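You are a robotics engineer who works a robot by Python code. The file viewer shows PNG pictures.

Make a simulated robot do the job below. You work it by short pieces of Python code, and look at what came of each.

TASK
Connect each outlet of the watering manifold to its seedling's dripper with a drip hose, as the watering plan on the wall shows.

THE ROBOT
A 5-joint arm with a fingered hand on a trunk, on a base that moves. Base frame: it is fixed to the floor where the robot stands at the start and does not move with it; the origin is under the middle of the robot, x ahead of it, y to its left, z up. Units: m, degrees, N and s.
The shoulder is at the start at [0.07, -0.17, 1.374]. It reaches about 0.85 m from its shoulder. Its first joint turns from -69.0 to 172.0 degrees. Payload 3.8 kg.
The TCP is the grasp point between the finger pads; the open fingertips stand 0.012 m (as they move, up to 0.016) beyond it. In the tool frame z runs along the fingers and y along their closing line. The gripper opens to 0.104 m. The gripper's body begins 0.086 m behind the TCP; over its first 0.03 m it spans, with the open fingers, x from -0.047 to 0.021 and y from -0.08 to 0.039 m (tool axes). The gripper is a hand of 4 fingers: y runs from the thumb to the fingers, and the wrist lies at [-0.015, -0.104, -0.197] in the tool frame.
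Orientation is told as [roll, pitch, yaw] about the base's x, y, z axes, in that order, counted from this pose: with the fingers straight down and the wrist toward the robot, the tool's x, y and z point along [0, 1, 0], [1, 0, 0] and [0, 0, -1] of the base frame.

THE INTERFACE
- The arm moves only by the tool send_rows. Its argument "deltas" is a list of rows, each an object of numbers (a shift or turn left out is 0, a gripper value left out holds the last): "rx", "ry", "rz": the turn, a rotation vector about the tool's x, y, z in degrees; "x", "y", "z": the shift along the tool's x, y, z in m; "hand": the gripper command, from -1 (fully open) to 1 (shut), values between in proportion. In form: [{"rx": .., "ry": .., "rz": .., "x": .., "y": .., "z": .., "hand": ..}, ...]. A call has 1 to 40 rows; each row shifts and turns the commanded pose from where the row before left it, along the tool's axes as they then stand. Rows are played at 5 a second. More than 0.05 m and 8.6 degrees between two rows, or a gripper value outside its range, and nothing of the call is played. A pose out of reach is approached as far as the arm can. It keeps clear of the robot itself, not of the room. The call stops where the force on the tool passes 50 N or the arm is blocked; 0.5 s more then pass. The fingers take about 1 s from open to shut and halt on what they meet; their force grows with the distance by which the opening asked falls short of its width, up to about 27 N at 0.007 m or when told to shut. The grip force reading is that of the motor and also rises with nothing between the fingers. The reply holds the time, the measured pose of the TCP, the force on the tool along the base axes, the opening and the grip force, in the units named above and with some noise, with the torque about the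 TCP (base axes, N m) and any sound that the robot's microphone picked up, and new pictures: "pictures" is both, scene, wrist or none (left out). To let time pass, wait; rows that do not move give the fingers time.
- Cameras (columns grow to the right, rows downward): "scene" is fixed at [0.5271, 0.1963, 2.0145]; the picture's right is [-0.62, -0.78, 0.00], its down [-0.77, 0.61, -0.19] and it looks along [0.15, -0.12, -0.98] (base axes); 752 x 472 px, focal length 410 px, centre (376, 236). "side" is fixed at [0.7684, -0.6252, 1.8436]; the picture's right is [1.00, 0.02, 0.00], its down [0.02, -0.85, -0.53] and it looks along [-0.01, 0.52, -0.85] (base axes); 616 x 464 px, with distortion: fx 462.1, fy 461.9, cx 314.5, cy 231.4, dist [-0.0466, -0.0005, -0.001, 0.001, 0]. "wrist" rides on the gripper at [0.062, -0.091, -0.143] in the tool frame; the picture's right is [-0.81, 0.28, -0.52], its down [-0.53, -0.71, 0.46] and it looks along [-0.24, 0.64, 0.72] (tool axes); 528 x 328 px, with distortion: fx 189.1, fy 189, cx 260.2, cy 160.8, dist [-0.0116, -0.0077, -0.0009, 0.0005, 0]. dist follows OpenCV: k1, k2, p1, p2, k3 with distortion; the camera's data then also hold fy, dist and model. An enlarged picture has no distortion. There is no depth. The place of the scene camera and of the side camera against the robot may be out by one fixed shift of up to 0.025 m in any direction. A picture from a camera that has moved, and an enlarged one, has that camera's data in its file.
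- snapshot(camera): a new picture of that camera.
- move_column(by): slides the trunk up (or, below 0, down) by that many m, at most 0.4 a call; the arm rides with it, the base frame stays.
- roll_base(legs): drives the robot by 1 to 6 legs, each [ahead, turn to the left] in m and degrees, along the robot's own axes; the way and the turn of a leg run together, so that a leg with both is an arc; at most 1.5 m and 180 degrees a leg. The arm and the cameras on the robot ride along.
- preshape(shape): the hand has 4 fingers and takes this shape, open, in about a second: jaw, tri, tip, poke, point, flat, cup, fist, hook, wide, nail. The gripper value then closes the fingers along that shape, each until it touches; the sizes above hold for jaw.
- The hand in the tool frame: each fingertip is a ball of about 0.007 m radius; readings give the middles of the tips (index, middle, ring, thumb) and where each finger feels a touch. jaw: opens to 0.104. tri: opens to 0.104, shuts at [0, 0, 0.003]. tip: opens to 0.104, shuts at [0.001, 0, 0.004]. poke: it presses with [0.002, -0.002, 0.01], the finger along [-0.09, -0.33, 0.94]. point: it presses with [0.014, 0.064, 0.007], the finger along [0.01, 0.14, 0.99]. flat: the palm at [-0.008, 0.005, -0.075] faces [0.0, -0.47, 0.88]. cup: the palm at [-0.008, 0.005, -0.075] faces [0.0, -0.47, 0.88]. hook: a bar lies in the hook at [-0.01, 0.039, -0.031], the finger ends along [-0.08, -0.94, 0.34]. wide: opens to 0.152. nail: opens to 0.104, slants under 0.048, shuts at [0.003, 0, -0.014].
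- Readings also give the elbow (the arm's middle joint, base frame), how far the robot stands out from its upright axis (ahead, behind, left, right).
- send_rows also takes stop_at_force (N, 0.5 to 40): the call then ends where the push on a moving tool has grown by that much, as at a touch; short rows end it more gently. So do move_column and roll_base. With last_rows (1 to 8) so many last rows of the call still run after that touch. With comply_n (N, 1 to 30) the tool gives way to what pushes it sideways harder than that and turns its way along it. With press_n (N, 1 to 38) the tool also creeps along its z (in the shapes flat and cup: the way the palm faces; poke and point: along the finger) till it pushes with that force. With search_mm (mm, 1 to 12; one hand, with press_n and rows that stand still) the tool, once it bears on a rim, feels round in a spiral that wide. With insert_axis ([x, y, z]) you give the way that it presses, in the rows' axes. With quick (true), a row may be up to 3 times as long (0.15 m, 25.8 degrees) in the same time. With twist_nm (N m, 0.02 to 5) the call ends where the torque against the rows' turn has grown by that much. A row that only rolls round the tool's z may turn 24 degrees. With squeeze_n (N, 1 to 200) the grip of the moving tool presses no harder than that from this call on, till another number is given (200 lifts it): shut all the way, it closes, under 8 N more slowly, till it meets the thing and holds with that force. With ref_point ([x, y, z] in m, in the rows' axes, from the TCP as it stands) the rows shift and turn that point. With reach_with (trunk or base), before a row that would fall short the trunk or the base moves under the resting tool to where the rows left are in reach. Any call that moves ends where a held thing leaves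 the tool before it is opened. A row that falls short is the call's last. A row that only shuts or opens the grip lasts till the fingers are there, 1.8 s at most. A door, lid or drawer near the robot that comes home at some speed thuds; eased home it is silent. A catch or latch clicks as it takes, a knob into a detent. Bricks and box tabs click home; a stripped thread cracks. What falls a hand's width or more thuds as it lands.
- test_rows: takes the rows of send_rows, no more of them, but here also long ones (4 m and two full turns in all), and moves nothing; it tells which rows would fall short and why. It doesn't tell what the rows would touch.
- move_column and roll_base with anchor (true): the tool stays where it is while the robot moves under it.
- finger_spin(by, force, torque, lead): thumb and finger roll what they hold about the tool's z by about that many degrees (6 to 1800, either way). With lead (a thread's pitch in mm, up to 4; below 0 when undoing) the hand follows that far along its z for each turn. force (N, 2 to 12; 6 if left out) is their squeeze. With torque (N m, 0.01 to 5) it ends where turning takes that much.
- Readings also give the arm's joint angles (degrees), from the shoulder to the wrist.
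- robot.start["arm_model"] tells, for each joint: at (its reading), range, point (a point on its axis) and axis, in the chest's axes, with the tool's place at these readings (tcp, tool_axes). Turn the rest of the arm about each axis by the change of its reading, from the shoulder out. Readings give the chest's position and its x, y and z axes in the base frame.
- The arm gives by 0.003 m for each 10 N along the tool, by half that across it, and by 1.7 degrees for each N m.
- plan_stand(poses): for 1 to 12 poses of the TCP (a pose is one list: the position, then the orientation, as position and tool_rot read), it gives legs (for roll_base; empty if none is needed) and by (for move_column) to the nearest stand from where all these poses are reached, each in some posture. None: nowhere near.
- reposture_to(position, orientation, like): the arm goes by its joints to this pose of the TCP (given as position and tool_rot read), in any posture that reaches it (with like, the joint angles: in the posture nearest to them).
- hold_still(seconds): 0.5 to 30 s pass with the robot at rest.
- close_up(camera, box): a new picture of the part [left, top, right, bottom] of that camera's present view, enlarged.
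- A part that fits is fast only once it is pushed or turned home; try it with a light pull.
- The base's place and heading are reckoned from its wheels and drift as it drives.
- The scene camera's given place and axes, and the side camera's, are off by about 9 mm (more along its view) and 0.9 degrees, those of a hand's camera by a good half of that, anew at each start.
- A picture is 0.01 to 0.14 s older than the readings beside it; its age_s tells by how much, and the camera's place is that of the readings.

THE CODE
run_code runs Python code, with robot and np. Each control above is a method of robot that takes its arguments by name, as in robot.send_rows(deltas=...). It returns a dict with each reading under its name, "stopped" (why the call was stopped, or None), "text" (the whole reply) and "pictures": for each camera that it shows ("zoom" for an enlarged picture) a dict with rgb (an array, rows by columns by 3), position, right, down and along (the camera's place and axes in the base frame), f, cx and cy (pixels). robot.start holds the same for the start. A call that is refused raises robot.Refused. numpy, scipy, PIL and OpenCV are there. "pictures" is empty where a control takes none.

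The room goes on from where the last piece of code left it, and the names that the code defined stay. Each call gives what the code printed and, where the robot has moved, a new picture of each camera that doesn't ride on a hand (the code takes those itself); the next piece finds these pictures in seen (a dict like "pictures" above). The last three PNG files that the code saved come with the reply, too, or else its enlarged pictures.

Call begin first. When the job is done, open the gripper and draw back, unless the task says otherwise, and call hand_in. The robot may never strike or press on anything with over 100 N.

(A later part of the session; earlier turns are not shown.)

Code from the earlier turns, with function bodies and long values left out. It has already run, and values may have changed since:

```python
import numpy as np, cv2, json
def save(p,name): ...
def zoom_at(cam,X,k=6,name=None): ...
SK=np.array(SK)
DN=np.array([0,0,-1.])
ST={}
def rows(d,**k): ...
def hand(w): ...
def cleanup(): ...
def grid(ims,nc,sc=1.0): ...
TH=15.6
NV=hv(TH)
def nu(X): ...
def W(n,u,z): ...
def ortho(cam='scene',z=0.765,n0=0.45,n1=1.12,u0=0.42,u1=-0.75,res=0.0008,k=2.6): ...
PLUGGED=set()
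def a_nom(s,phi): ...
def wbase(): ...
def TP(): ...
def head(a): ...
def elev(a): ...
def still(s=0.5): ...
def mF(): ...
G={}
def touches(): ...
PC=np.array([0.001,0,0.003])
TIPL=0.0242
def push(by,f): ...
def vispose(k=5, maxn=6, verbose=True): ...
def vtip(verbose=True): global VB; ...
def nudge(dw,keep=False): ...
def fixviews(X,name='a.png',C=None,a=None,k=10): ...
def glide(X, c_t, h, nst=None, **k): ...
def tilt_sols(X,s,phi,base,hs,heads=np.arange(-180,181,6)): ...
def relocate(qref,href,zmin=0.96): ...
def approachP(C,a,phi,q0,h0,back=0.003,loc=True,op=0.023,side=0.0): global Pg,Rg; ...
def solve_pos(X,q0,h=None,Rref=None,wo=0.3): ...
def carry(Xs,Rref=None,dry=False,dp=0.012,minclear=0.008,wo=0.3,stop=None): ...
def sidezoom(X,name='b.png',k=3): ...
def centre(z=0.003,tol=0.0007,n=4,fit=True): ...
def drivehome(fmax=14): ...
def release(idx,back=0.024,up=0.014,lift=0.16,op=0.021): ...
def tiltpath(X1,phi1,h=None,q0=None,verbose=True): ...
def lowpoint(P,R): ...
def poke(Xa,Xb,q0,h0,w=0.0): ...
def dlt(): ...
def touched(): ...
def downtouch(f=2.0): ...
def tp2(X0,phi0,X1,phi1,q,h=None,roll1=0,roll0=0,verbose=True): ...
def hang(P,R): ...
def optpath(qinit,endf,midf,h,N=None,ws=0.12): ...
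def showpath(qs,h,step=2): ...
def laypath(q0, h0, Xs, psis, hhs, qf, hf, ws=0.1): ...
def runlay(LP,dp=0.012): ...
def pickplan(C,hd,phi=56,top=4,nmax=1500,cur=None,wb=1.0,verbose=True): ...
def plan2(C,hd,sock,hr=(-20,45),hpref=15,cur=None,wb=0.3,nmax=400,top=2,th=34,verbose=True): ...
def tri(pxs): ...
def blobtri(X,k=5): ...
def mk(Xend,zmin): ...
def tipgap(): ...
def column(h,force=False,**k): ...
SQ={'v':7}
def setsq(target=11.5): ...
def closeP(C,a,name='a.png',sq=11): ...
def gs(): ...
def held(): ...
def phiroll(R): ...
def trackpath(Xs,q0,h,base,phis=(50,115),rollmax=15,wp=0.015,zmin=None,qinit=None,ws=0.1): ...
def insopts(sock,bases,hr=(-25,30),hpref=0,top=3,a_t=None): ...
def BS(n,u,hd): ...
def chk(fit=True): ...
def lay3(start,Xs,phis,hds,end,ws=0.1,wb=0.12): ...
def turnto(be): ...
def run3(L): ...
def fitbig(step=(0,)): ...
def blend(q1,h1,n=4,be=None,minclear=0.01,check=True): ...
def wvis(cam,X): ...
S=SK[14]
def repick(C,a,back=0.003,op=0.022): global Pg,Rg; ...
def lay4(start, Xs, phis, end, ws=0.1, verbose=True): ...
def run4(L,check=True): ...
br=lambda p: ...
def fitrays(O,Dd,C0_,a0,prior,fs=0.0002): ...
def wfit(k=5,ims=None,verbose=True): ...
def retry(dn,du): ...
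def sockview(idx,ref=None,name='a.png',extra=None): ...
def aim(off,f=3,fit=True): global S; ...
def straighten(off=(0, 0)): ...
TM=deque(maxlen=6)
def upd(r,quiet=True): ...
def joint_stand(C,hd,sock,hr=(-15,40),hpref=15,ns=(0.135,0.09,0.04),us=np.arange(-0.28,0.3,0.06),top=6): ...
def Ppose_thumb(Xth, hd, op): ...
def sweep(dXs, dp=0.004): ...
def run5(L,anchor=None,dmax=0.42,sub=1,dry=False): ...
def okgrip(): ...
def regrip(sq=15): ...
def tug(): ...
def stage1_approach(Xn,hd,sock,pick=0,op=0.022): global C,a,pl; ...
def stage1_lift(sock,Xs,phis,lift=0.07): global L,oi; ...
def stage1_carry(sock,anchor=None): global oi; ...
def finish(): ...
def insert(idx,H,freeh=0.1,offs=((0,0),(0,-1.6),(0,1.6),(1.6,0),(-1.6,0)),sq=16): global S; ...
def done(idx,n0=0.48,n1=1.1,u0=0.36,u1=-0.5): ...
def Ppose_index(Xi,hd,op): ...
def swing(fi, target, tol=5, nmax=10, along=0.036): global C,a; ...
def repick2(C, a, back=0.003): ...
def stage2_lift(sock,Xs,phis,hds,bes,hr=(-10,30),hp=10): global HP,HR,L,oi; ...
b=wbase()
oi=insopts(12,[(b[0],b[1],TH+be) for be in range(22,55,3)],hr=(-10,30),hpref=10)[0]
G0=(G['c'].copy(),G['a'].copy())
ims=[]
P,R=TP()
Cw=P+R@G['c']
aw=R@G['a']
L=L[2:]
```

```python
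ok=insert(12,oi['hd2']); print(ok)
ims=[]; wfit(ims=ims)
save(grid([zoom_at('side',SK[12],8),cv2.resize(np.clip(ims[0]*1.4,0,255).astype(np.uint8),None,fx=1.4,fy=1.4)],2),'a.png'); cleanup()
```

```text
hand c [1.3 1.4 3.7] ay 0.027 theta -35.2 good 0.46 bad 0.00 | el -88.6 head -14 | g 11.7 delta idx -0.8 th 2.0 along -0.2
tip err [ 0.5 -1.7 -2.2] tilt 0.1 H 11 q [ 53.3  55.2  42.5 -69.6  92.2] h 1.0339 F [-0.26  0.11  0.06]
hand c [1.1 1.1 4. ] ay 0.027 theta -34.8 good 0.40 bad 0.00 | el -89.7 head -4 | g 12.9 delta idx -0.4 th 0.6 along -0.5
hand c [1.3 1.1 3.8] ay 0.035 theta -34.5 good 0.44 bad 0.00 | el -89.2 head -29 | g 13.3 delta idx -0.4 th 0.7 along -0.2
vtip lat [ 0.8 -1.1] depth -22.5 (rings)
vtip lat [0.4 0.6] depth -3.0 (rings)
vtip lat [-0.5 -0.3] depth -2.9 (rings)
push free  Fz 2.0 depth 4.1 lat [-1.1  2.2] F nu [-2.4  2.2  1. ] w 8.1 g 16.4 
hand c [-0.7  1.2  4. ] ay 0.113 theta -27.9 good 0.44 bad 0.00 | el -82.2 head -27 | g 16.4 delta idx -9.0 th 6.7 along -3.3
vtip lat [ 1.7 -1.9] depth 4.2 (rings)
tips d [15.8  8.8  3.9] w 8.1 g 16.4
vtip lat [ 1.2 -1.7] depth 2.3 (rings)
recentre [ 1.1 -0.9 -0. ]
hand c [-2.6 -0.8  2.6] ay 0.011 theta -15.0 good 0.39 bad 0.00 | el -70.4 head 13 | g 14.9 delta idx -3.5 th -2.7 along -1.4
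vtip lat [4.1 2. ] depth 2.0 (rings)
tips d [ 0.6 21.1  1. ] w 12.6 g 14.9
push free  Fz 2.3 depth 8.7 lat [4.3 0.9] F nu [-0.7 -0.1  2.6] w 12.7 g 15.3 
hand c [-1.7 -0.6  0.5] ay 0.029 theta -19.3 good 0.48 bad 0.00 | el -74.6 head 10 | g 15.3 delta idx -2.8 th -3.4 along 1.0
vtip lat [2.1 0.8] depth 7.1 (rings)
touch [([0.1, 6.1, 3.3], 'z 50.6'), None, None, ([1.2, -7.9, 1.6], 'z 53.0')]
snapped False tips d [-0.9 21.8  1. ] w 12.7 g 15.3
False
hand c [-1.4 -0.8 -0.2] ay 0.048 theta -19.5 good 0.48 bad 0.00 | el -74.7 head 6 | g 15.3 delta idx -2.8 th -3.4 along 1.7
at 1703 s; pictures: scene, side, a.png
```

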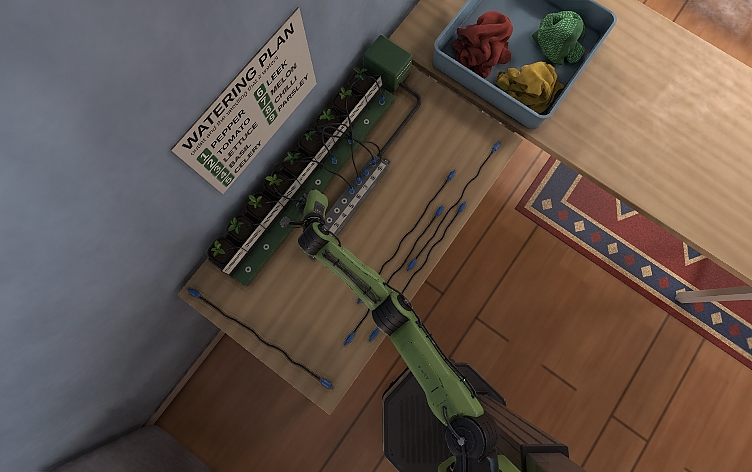

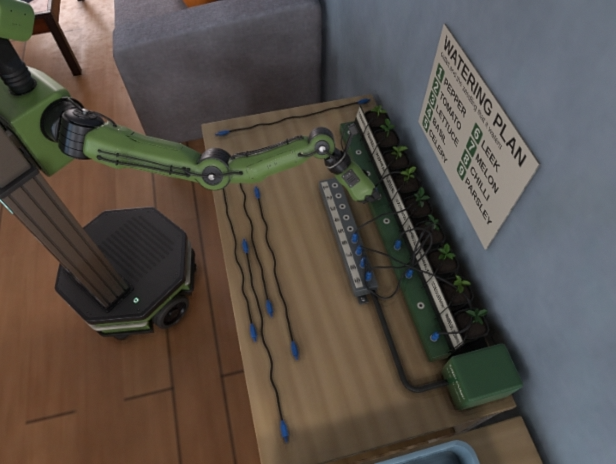

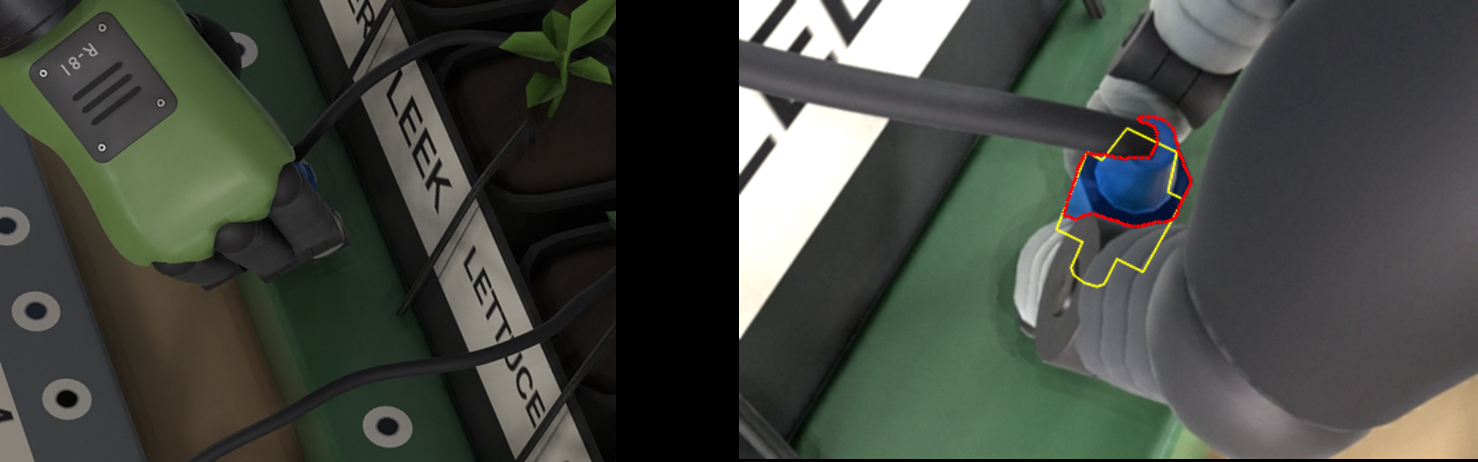

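```python
e=straighten(); print(gs(), nu(mF()).round(1))
if 90+elev(TP()[1]@G['a'])>5: e=straighten(); print(gs(), nu(mF()).round(1))
ims=[]; wfit(ims=ims)
save(grid([zoom_at('scene',SK[12],10),cv2.resize(np.clip(ims[0]*1.4,0,255).astype(np.uint8),None,fx=1.4,fy=1.4)],2),'a.png'); cleanup()
```

```text
straighten by [4.4 0.2]
hand c [-0.9 -0.5 -3.5] ay -0.022 theta -25.2 good 0.38 bad 0.00 | el -80.3 head 25 | g 15.4 delta idx -4.9 th -3.7 along 4.3
vtip lat [2.6 1.2] depth 5.5 (rings)
tips d [ 0.3 17.7  2.2] w 12.9 g 15.4 [-1.  -0.6  2. ]
straighten by [1.3 0.6]
hand c [-1.9 -0.5 -3.2] ay 0.038 theta -29.3 good 0.43 bad 0.00 | el -84.4 head -1 | g 14.9 delta idx -5.5 th -4.1 along 3.5
vtip lat [1.7 0.7] depth 5.4 (rings)
tips d [ 0.8 18.7  1.3] w 10.2 g 14.9 [-0.9 -0.7  2.4]
hand c [-1.8 -0.6 -3.3] ay 0.036 theta -29.1 good 0.44 bad 0.00 | el -84.3 head 1 | g 14.9 delta idx -5.4 th -4.1 along 3.6
at 1706 s; pictures: scene, side, a.png
```

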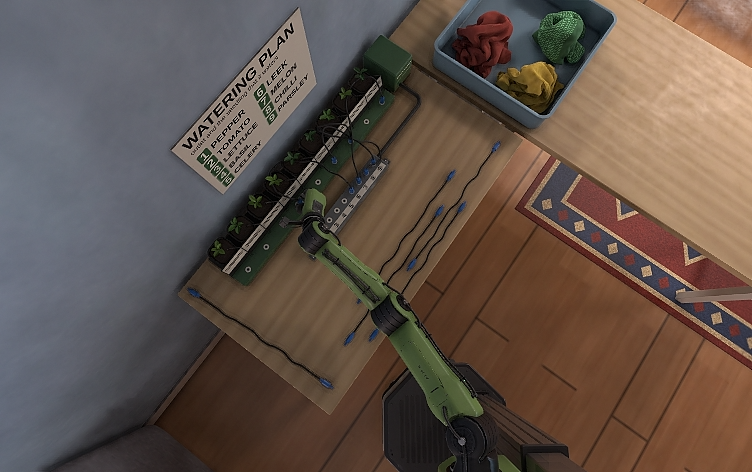

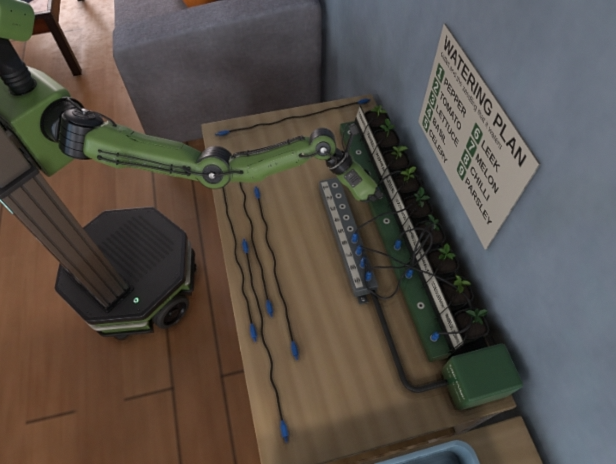

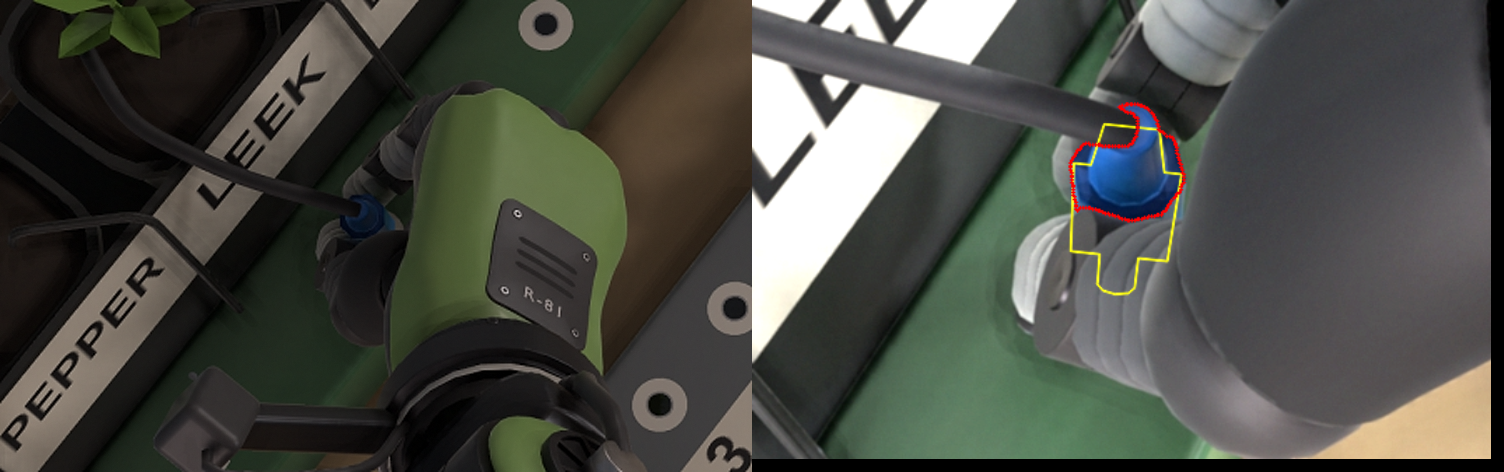

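```python
st,hd=push(0.006,7); wfit(); e=vtip(); print(gs()); touches()
```

```text
push free  Fz 5.0 depth 9.0 lat [2.  0.8] F nu [ 0.6 -0.8  6.1] w 10.1 g 15.1 
hand c [-1.4 -0.5 -3.7] ay 0.037 theta -30.6 good 0.45 bad 0.00 | el -85.6 head -3 | g 15.1 delta idx -5.9 th -5.0 along 4.0
vtip lat [2.  0.4] depth 8.4 (rings)
tips d [-0.2 16.6  2.1] w 10.1 g 15.1
touch [([-1.5, 5.2, 3.0], 'z 45.7'), None, None, ([0.5, -6.9, 1.1], 'z 48.6')]
at 1707 s; pictures: scene, side, 2616_zoom.png, 2617_zoom.png, 2618_zoom.png
```

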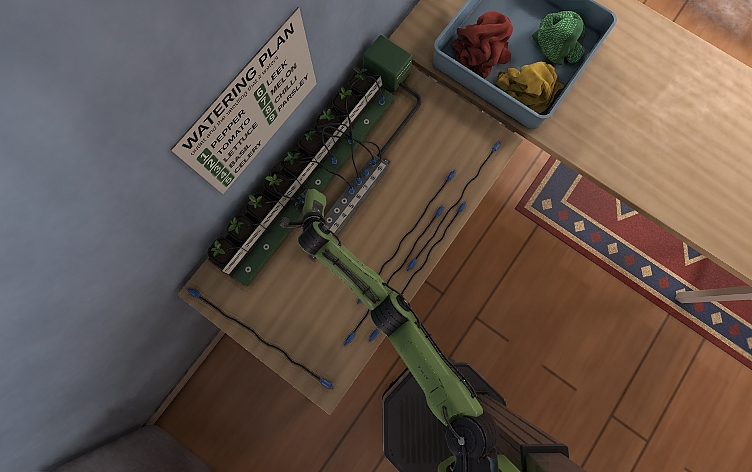

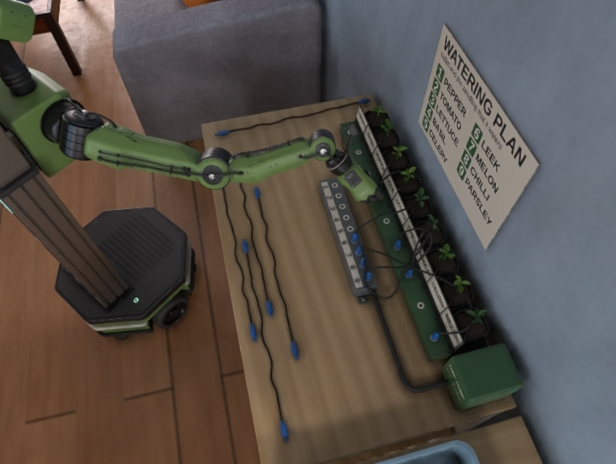

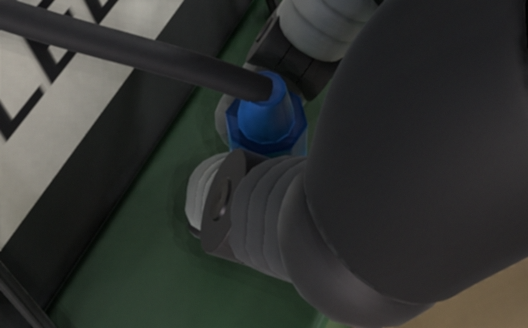

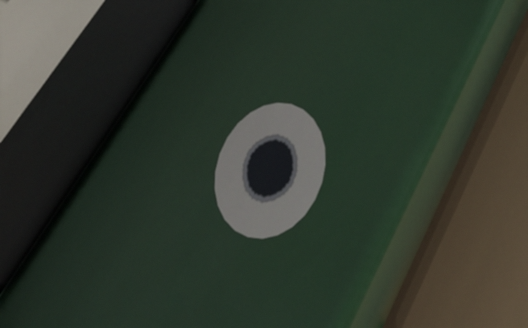

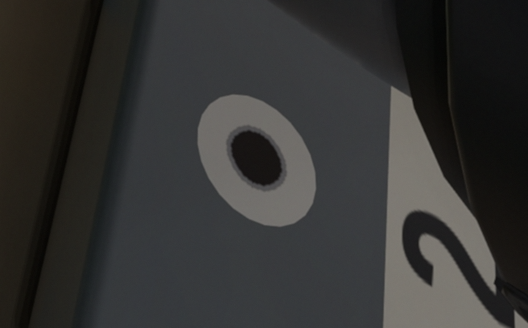

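```python
r=drivehome(); print(r,gs()); cleanup()
```

```text
push free  Fz 9.3 depth 11.0 lat [1.3 1.1] F nu [ 2.7 -1.4 10.2] w 10.1 g 14.9 
hand c [-0.3 -0.3 -4.2] ay -0.006 theta -32.3 good 0.40 bad 0.00 | el -86.8 head 36 | g 14.9 delta idx -5.7 th -4.4 along 4.4
vtip lat [1.7 0.7] depth 9.9 (rings)
push stop  Fz 3.7 depth 11.7 lat [4.9 2.3] F nu [5.2 1.1 3.5] w 7.9 g 15.7 
hand c [ 3.  -0.4 -5.7] ay -0.079 theta -8.0 good 0.26 bad 0.10 | el -61.9 head 23 | g 15.7 delta idx -3.2 th -0.8 along 7.7
vtip lat [16.6  5.3] depth 5.9 (no rings)
touch [([2.5, 2.8, -2.8], 'z 48.5'), None, None, ([1.2, -4.4, -0.3], 'z 45.8')]
False tips d [2.4 8.1 0.4] w 7.9 g 15.7
at 1710 s; pictures: scene, side, 2631_zoom.png, 2632_zoom.png, 2633_zoom.png
```

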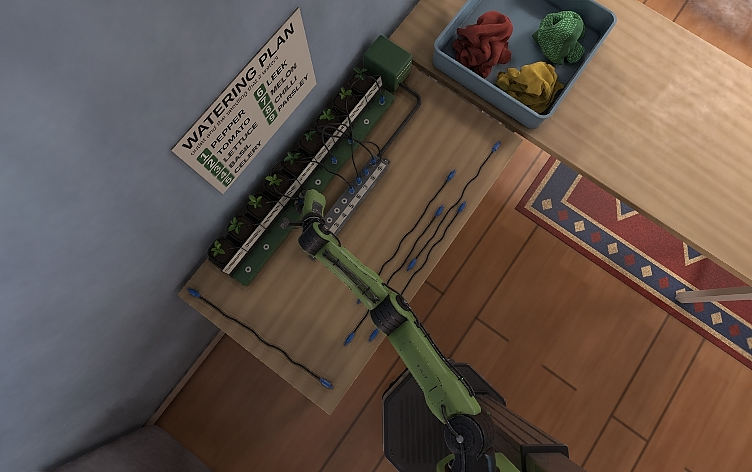

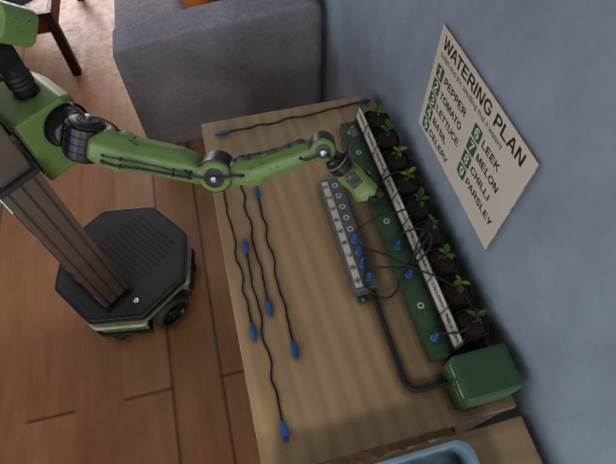

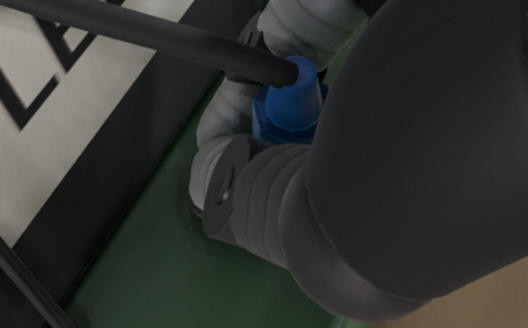

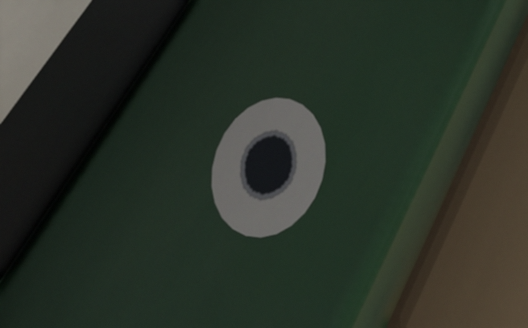

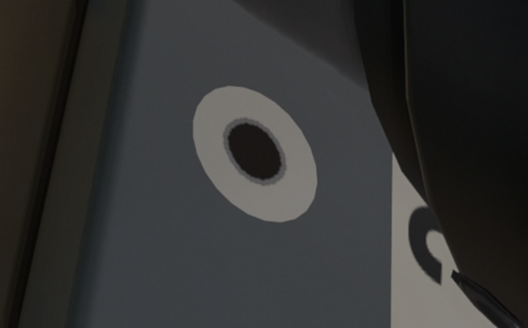

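```python
print(TIPL,PC)
rows([{'hand':hand(0.021)},{},{}],squeeze_n=200); still(); touches(); print(nu(mF()).round(1))
v=vispose(verbose=True); P,R=v if v is not None else TP()
print('pinch-S',(nu(P+R@PC-S)*1000).round(1))
Cw=S+[0,0,TIPL-0.010]
G['c']=R.T@(Cw-P); G['a']=R.T@DN
ims=[]; wfit(ims=ims); vtip()
save(grid([zoom_at('scene',SK[12],12),cv2.resize(np.clip(ims[0]*1.4,0,255).astype(np.uint8),None,fx=1.4,fy=1.4)],2),'a.png'); cleanup()
```

```text
0.0242 [0.001 0.    0.003]
touch [([-4.5, 16.0, 10.2], 'z 35.2'), None, None, ([-4.6, -14.9, 10.6], 'z 35.4')]
[0.3 0.2 2.6]
vis [11] dP nu [0.  0.6 0. ] dR [ 0.  0. -0.] rms 0.00
pinch-S [8.1 1.7 8.9]
hand c [-1.2 -0.3 -6.3] ay -0.068 theta -25.2 good 0.39 bad 0.02 | el -78.4 head 37 | g 0.4 delta idx -5.6 th -5.0 along 6.8
vtip lat [4.9 3.3] depth 8.6 (rings)
at 1713 s; pictures: scene, side, a.png
```

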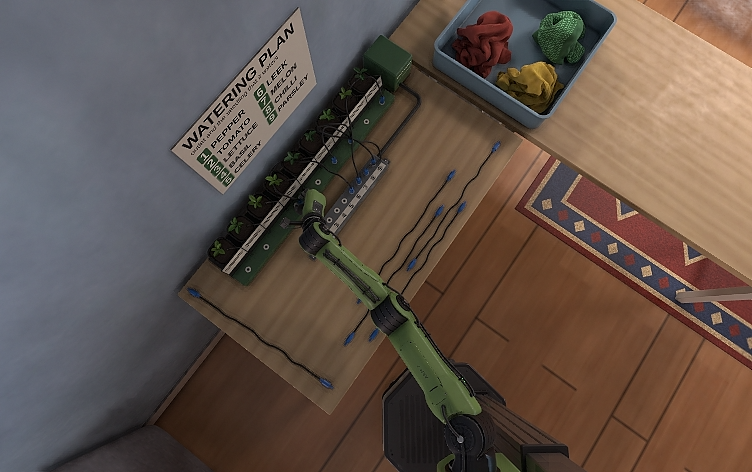

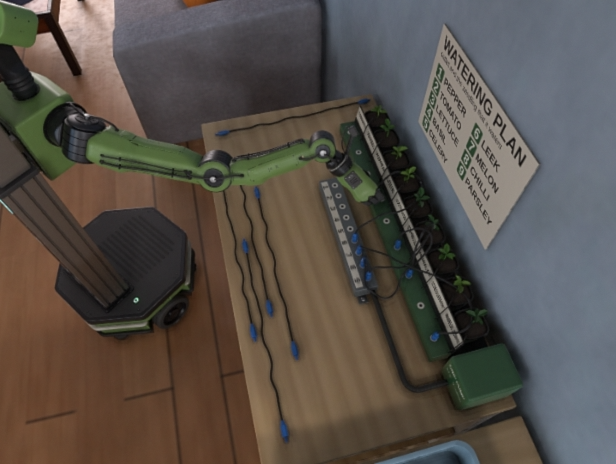

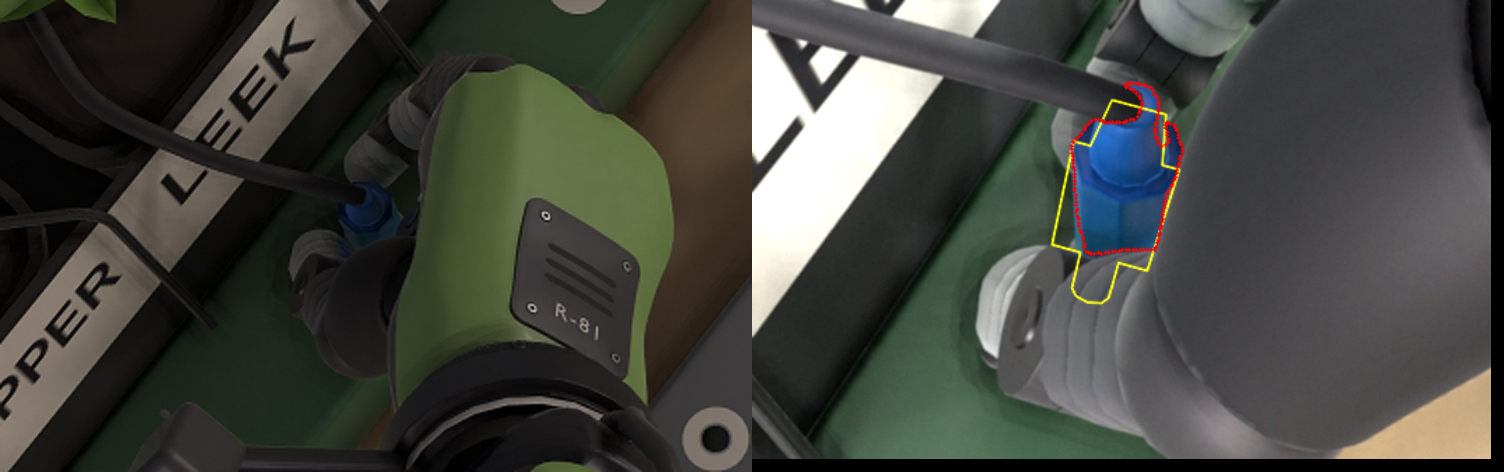

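```python
upd(robot.move_column(by=0.008)); still()
for i in range(2):
    v=vispose(verbose=False); P,R=v if v is not None else TP(); d=(S+NV*0.001+[0,0,0.0175]-(P+R@PC)); print('recentre',(nu(d)*1000).round(1))
    if np.linalg.norm(d)>0.0008: nudge(d,keep=True)
v=vispose(verbose=False); P,R=v if v is not None else TP(); print('pinch-S',(nu(P+R@PC-S)*1000).round(1)); touches()
G['c']=R.T@(Cw-P); G['a']=R.T@DN
ims=[]; wfit(ims=ims); vtip()
save(grid([zoom_at('scene',SK[12],12),cv2.resize(np.clip(ims[0]*1.4,0,255).astype(np.uint8),None,fx=1.4,fy=1.4)],2),'a.png'); cleanup()
```

```text
recentre [-6.9 -1.3  1.5]
recentre [-0.3 -1.9  0.9]
pinch-S [ 1.3 -0.3 17.6]
hand c [-1.7 -0.6  2.4] ay -0.011 theta -34.0 good 0.62 bad 0.00 | el -87.7 head 64 | g 0.1 delta idx -2.9 th -1.3 along -0.7
vtip lat [-0.9  0.7] depth 7.6 (rings)
at 1717 s; pictures: scene, side, a.png
```

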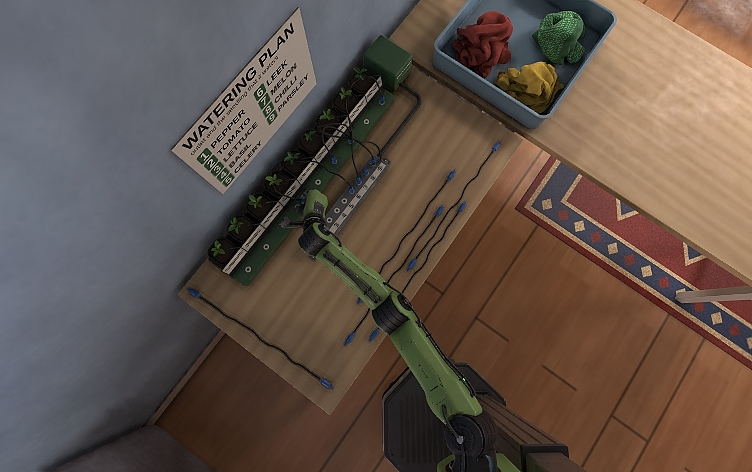

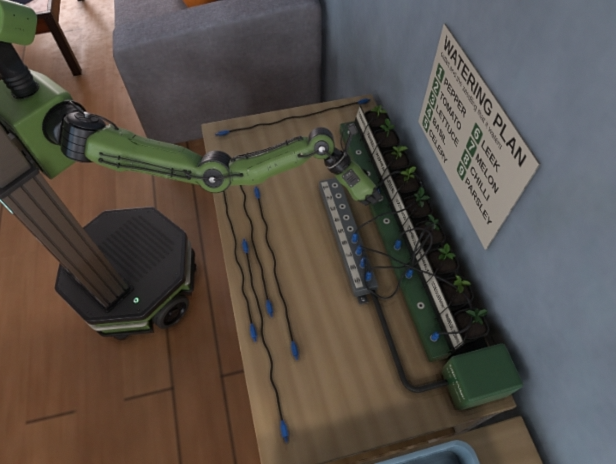

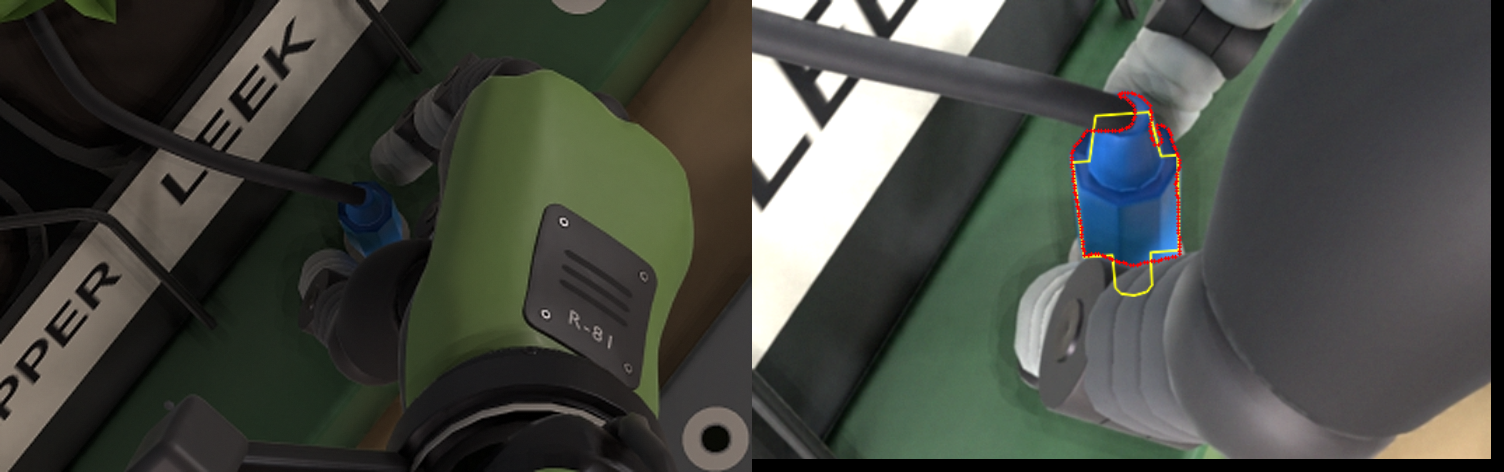

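```python
nudge(-NV*0.0016+np.array([0,0,0.0012]),keep=True)
TM.clear(); SQ['v']=16; rows([{'hand':hand(0.014)},{'hand':1.0},{},{}],squeeze_n=16); still(); still()
v=vispose(verbose=False); P,R=v if v is not None else TP(); Cw=S+[0,0,TIPL-0.008]; G['c']=R.T@(Cw-P); G['a']=R.T@DN; wfit(); vtip(); print(gs()); touches()
if okgrip():
    r=drivehome(); print(r,gs())
cleanup()
```

```text
hand c [0.  0.7 4.3] ay 0.007 theta -33.9 good 0.47 bad 0.00 | el -88.2 head 44 | g 15.9 delta idx -2.3 th 1.8 along -1.8
vtip lat [ 0.6 -0.3] depth 7.5 (rings)
tips d [ 3.1 22.2  2.6] w 11.4 g 15.9
touch [([3.0, 7.3, 3.9], 'z 54.8'), None, None, ([-0.7, -5.9, 2.2], 'z 54.3')]
push free  Fz 6.3 depth 8.3 lat [ 0.4 -1.8] F nu [ 0.1 -0.4  7.1] w 13.3 g 16.3 
hand c [1.2 0.8 3.6] ay -0.019 theta -33.2 good 0.58 bad 0.00 | el -86.5 head 51 | g 16.3 delta idx 0.7 th -1.0 along -1.4
vtip lat [ 0.9 -0.9] depth 7.9 (rings)
push free snap Fz 7.3 depth 13.6 lat [0.5 0.1] F nu [-3.3  2.   7.9] w 13.4 g 15.9 
hand c [3.  0.5 2.8] ay 0.018 theta -38.2 good 0.52 bad 0.00 | el -87.6 head -178 | g 15.9 delta idx -1.8 th 0.1 along -0.7
vtip lat [-0.7 -0.3] depth 11.9 (rings)
touch [([4.3, 7.2, 4.0], 'z 47.5'), None, None, ([3.3, -5.6, 1.4], 'z 49.3')]
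True tips d [ 1.8 22.2  0.9] w 13.4 g 15.9
at 1724 s; pictures: scene, side, 2682_zoom.png, 2683_zoom.png, 2684_zoom.png
```

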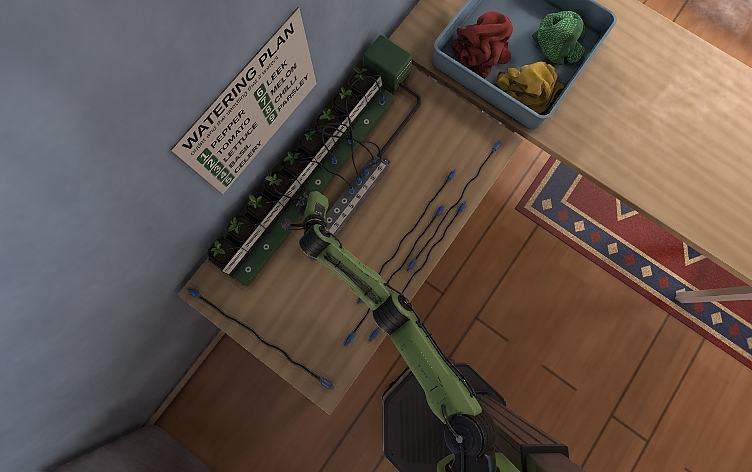

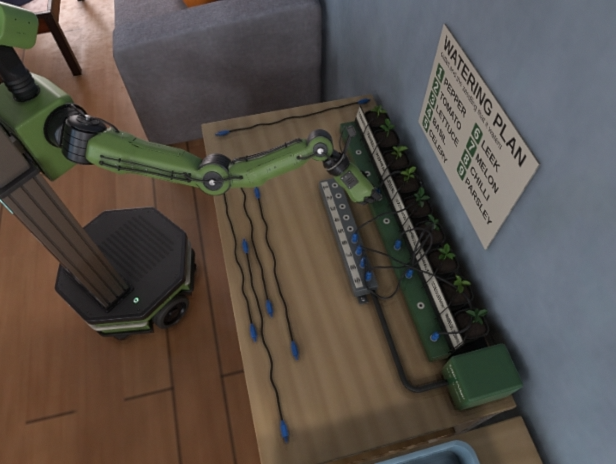

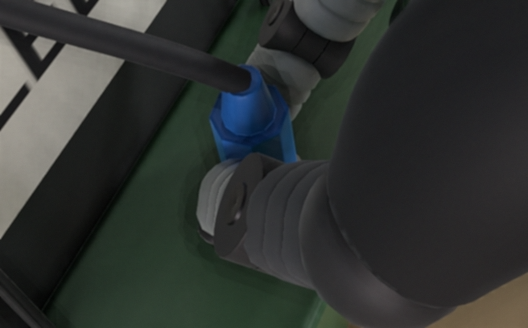

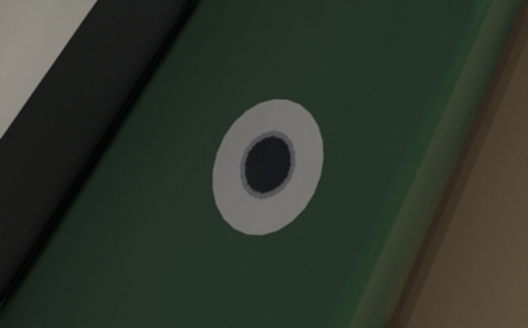

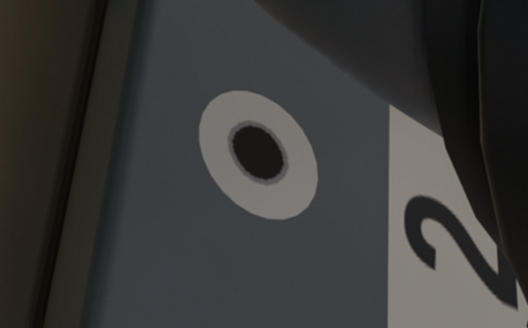

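```python
done(12,u1=-0.72); print(PLUGGED)
```

```text
tug Fz -0.9 after 6 steps
back F [ 0.4 -0.   0.3]
lifted to [ 0.918 -0.106  0.992] F [-0.2  0.  -0. ] None
{5, 6, 7, 8, 12, 14, 15, 17}
at 1761 s; pictures: scene, side, a.png
```

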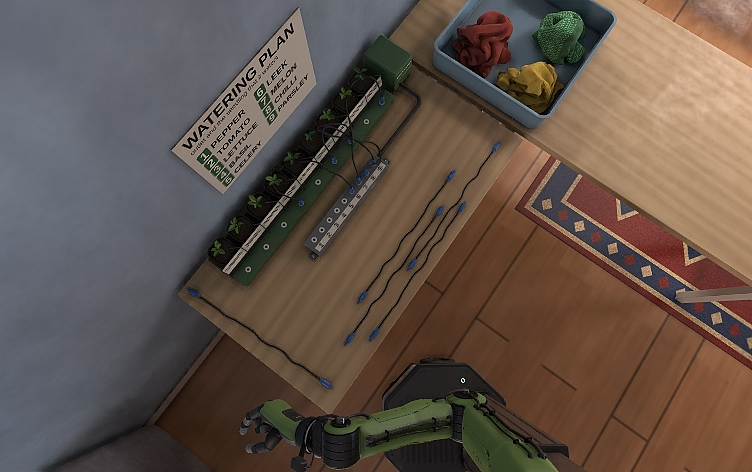

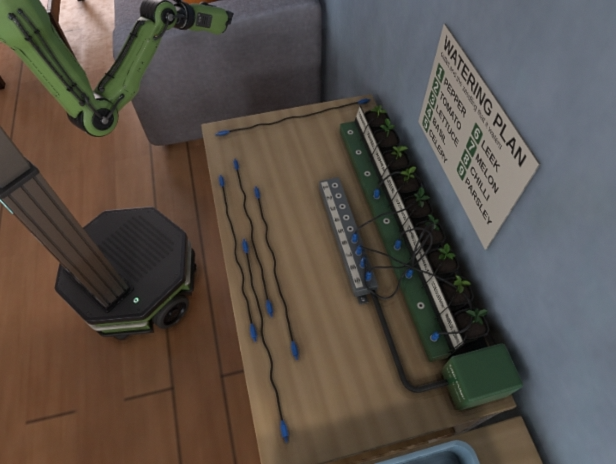

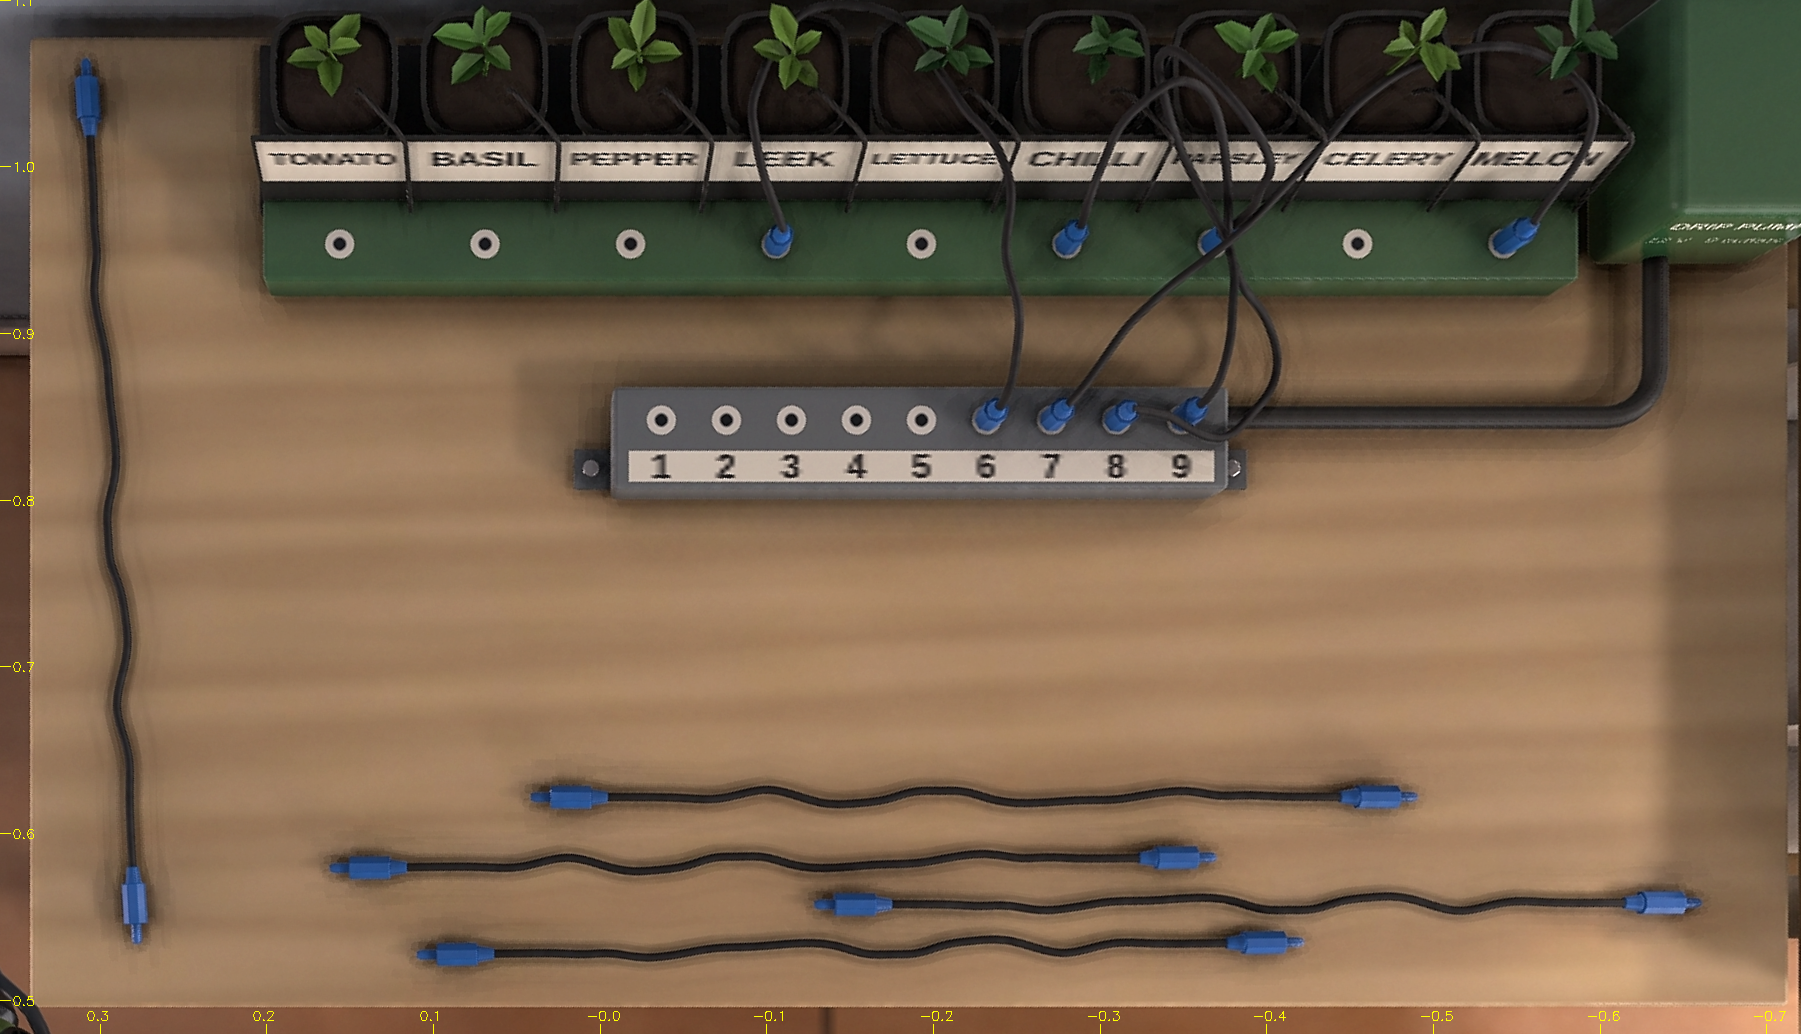

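```python
stage1_approach((0.622,-0.465),-90,4)
```

```text
plug [ 0.6218 -0.4648  0.7668] head -90.0 el -0.1 good 0.90 bad 0.00 ['scene', 'side']
cost 2.96 base n,u [0.101 0.308] hd 23 h 1.12 q [-28.  73.  36.  -8.  41.] | H -11 h 1.12 q [ 31.  52.  53. -72. 113.] cond 0.09 0.27 clear 0.007 0.002
cost 2.98 base n,u [0.067 0.28 ] hd 27 h 1.12 q [-36.  75.  39. -12.  51.] | H -8 h 1.12 q [ 33.  53.  48. -69. 111.] cond 0.10 0.24 clear 0.007 0.001
cost 2.98 base n,u [0.091 0.3  ] hd 23 h 1.12 q [-33.  76.  40. -11.  47.] | H -10 h 1.12 q [ 32.  52.  53. -72. 111.] cond 0.10 0.27 clear 0.007 0.001
cost 3.04 base n,u [0.053 0.265] hd 29 h 1.14 q [-27.  70.  34. -11.  42.] | H -9 h 1.10 q [ 35.  55.  47. -71. 111.] cond 0.10 0.24 clear 0.007 0.001
legs [[0.0, 28.711], [0.096, 0.0], [0.0, -42.164]]
pick q [-19.  69.  30.  -5.  32.] h 1.144 rot err (tool) [ 0.  0. -0.] clear (np.float64(0.006276474604146607), (np.int64(0), np.int64(0)))
look [-16.  72.  63.  10.  27.] 8
loc 9 of 9 shift [-0.0021 -0.0009 -0.1958] rms 0.37 pose fix [-0.0008 -0.0004  0.2088] [0.0017 0.0312 0.0002] OD [-0.005   0.0001  1.2461]
over: err [-0.2 -0.3 16.6] rot [-0.1 -0.2 -0. ] F [ 0.1 -0.1 -0.4]
plug [ 0.6219 -0.4648  0.7667] head -90.6 el -0.1 good 0.82 bad 0.00 ['scene', 'side']
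at 1784 s; pictures: scene, side, a.png
```

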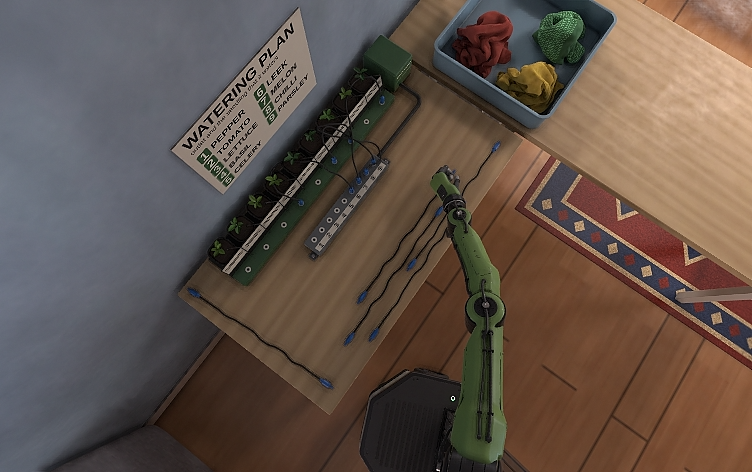

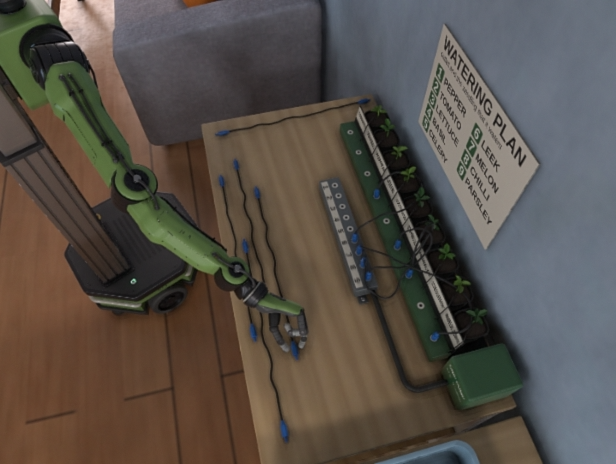

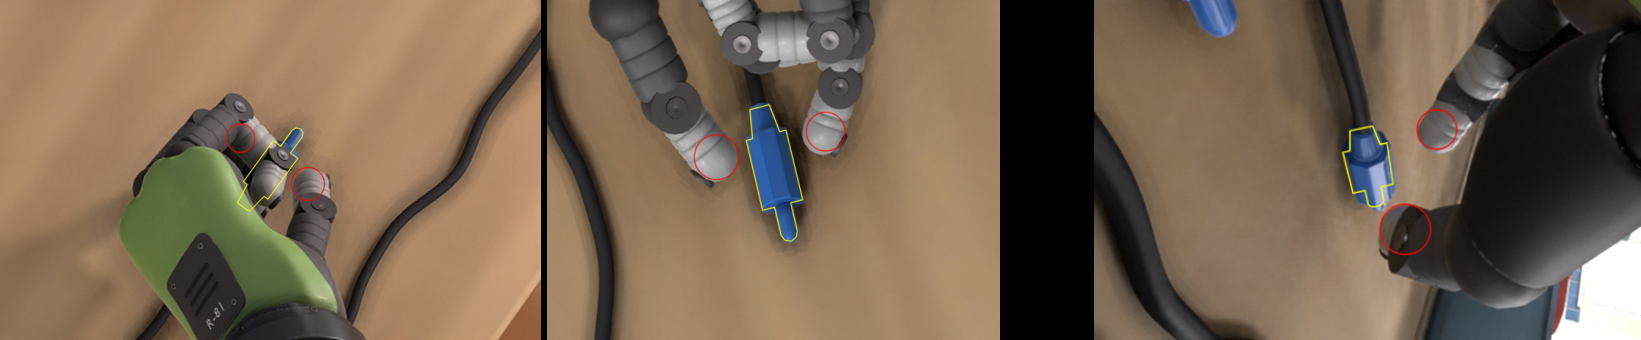

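```python
stage1_lift(4,[W(0.66,-0.39,0.865),W(0.71,-0.29,0.875),W(0.77,-0.20,0.88)],[38,15,-12]); run5(L,dry=True)
```

```text
down: pinch h 6.5 F [-0.1  0.2  1.6] stop
touch [None, None, None, ([2.8, -23.7, 13.3], 'z -0.7')]
touch [([1.1, 10.4, 6.3], 'z 4.5'), None, None, ([-0.1, -6.5, 4.1], 'z 6.7')]
g 3.4 F [-0.07  0.23  1.38]
hand c [-1.4  1.7  6.4] ay 0.037 theta -34.1 good 0.48 bad 0.00 | el 0.3 head -88 | g 3.4 delta idx -0.6 th 1.0 along -3.4
hand c [-1.2  1.5  6.3] ay 0.019 theta -35.2 good 0.48 bad 0.00 | el 1.4 head -89 | g 2.9 delta idx -0.5 th 1.2 along -3.2
squeeze asked 24.7 got 11.0 w 11.2 tips dx 1.3 dz 1.5
hand c [-0.9  1.4  5.6] ay 0.019 theta -34.9 good 0.49 bad 0.00 | el 1.1 head -89 | g 11.0 delta idx -0.5 th 1.4 along -3.1
touch [([1.0, 7.9, 3.9], 'z 11.3'), None, None, ([-0.2, -4.5, 2.3], 'z 13.2')]
delta 0.4
True tips d [ 1.3 22.8  1.5] w 11.2 g 11.0
hand c [-0.9  1.2  5.2] ay 0.020 theta -35.4 good 0.45 bad 0.00 | el 1.6 head -89 | g 11.3 delta idx -0.7 th 1.2 along -2.8
tips d [ 1.3 22.8  1.5] w 11.2 g 11.3 [ 0.622 -0.461  0.802]
hand c [-0.9  1.3  5.4] ay 0.014 theta -36.1 good 0.44 bad 0.00 | el 2.3 head -89 | g 11.1 delta idx -0.6 th 1.4 along -3.0
tips d [ 1.3 22.8  1.5] w 11.2 g 11.1 [ 0.622 -0.461  0.842]
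   cost 0.57 base n,u [0.102 0.31 ] hd 26 | H -20 h 1.09 q [ 30.  56.  54. -80. 122.] cond 0.30 clear 0.006
   cost 0.58 base n,u [0.102 0.31 ] hd 26 | H -18 h 1.12 q [ 28.  55.  52. -75. 123.] cond 0.28 clear 0.006
   cost 0.59 base n,u [0.102 0.31 ] hd 26 | H -21 h 1.06 q [ 33.  57.  57. -84. 120.] cond 0.31 clear 0.007
[ -8.  63.  38. -27.  50.] h 1.29 beta 24 X [ 0.66  -0.389  0.868] phi 39 roll 13 plug head -109 el -15 clear 0.104
[  3.  57.  45. -47.  71.] h 1.33 beta 25 X [ 0.709 -0.29   0.878] phi 15 roll 18 plug head -126 el -37 clear 0.116
[ 14.  52.  52. -66.  94.] h 1.30 beta 25 X [ 0.77  -0.2    0.882] phi -9 roll 13 plug head -145 el -60 clear 0.085
[ 30.  56.  54. -80. 122.] h 1.14 beta 26 X [ 0.839 -0.186  0.855] phi -36 roll -1 plug head -17 el -90 clear 0.032
1 [((1, 0, 2), 0, np.float64(0.104))]
1 [((1, 0, 2), 0, np.float64(0.116))]
1 [((0, 1, 2), 0, np.float64(0.085))]
1 [((0, 1, 2), 0, np.float64(0.032))]
at 1795 s; pictures: scene, side, a.png
```

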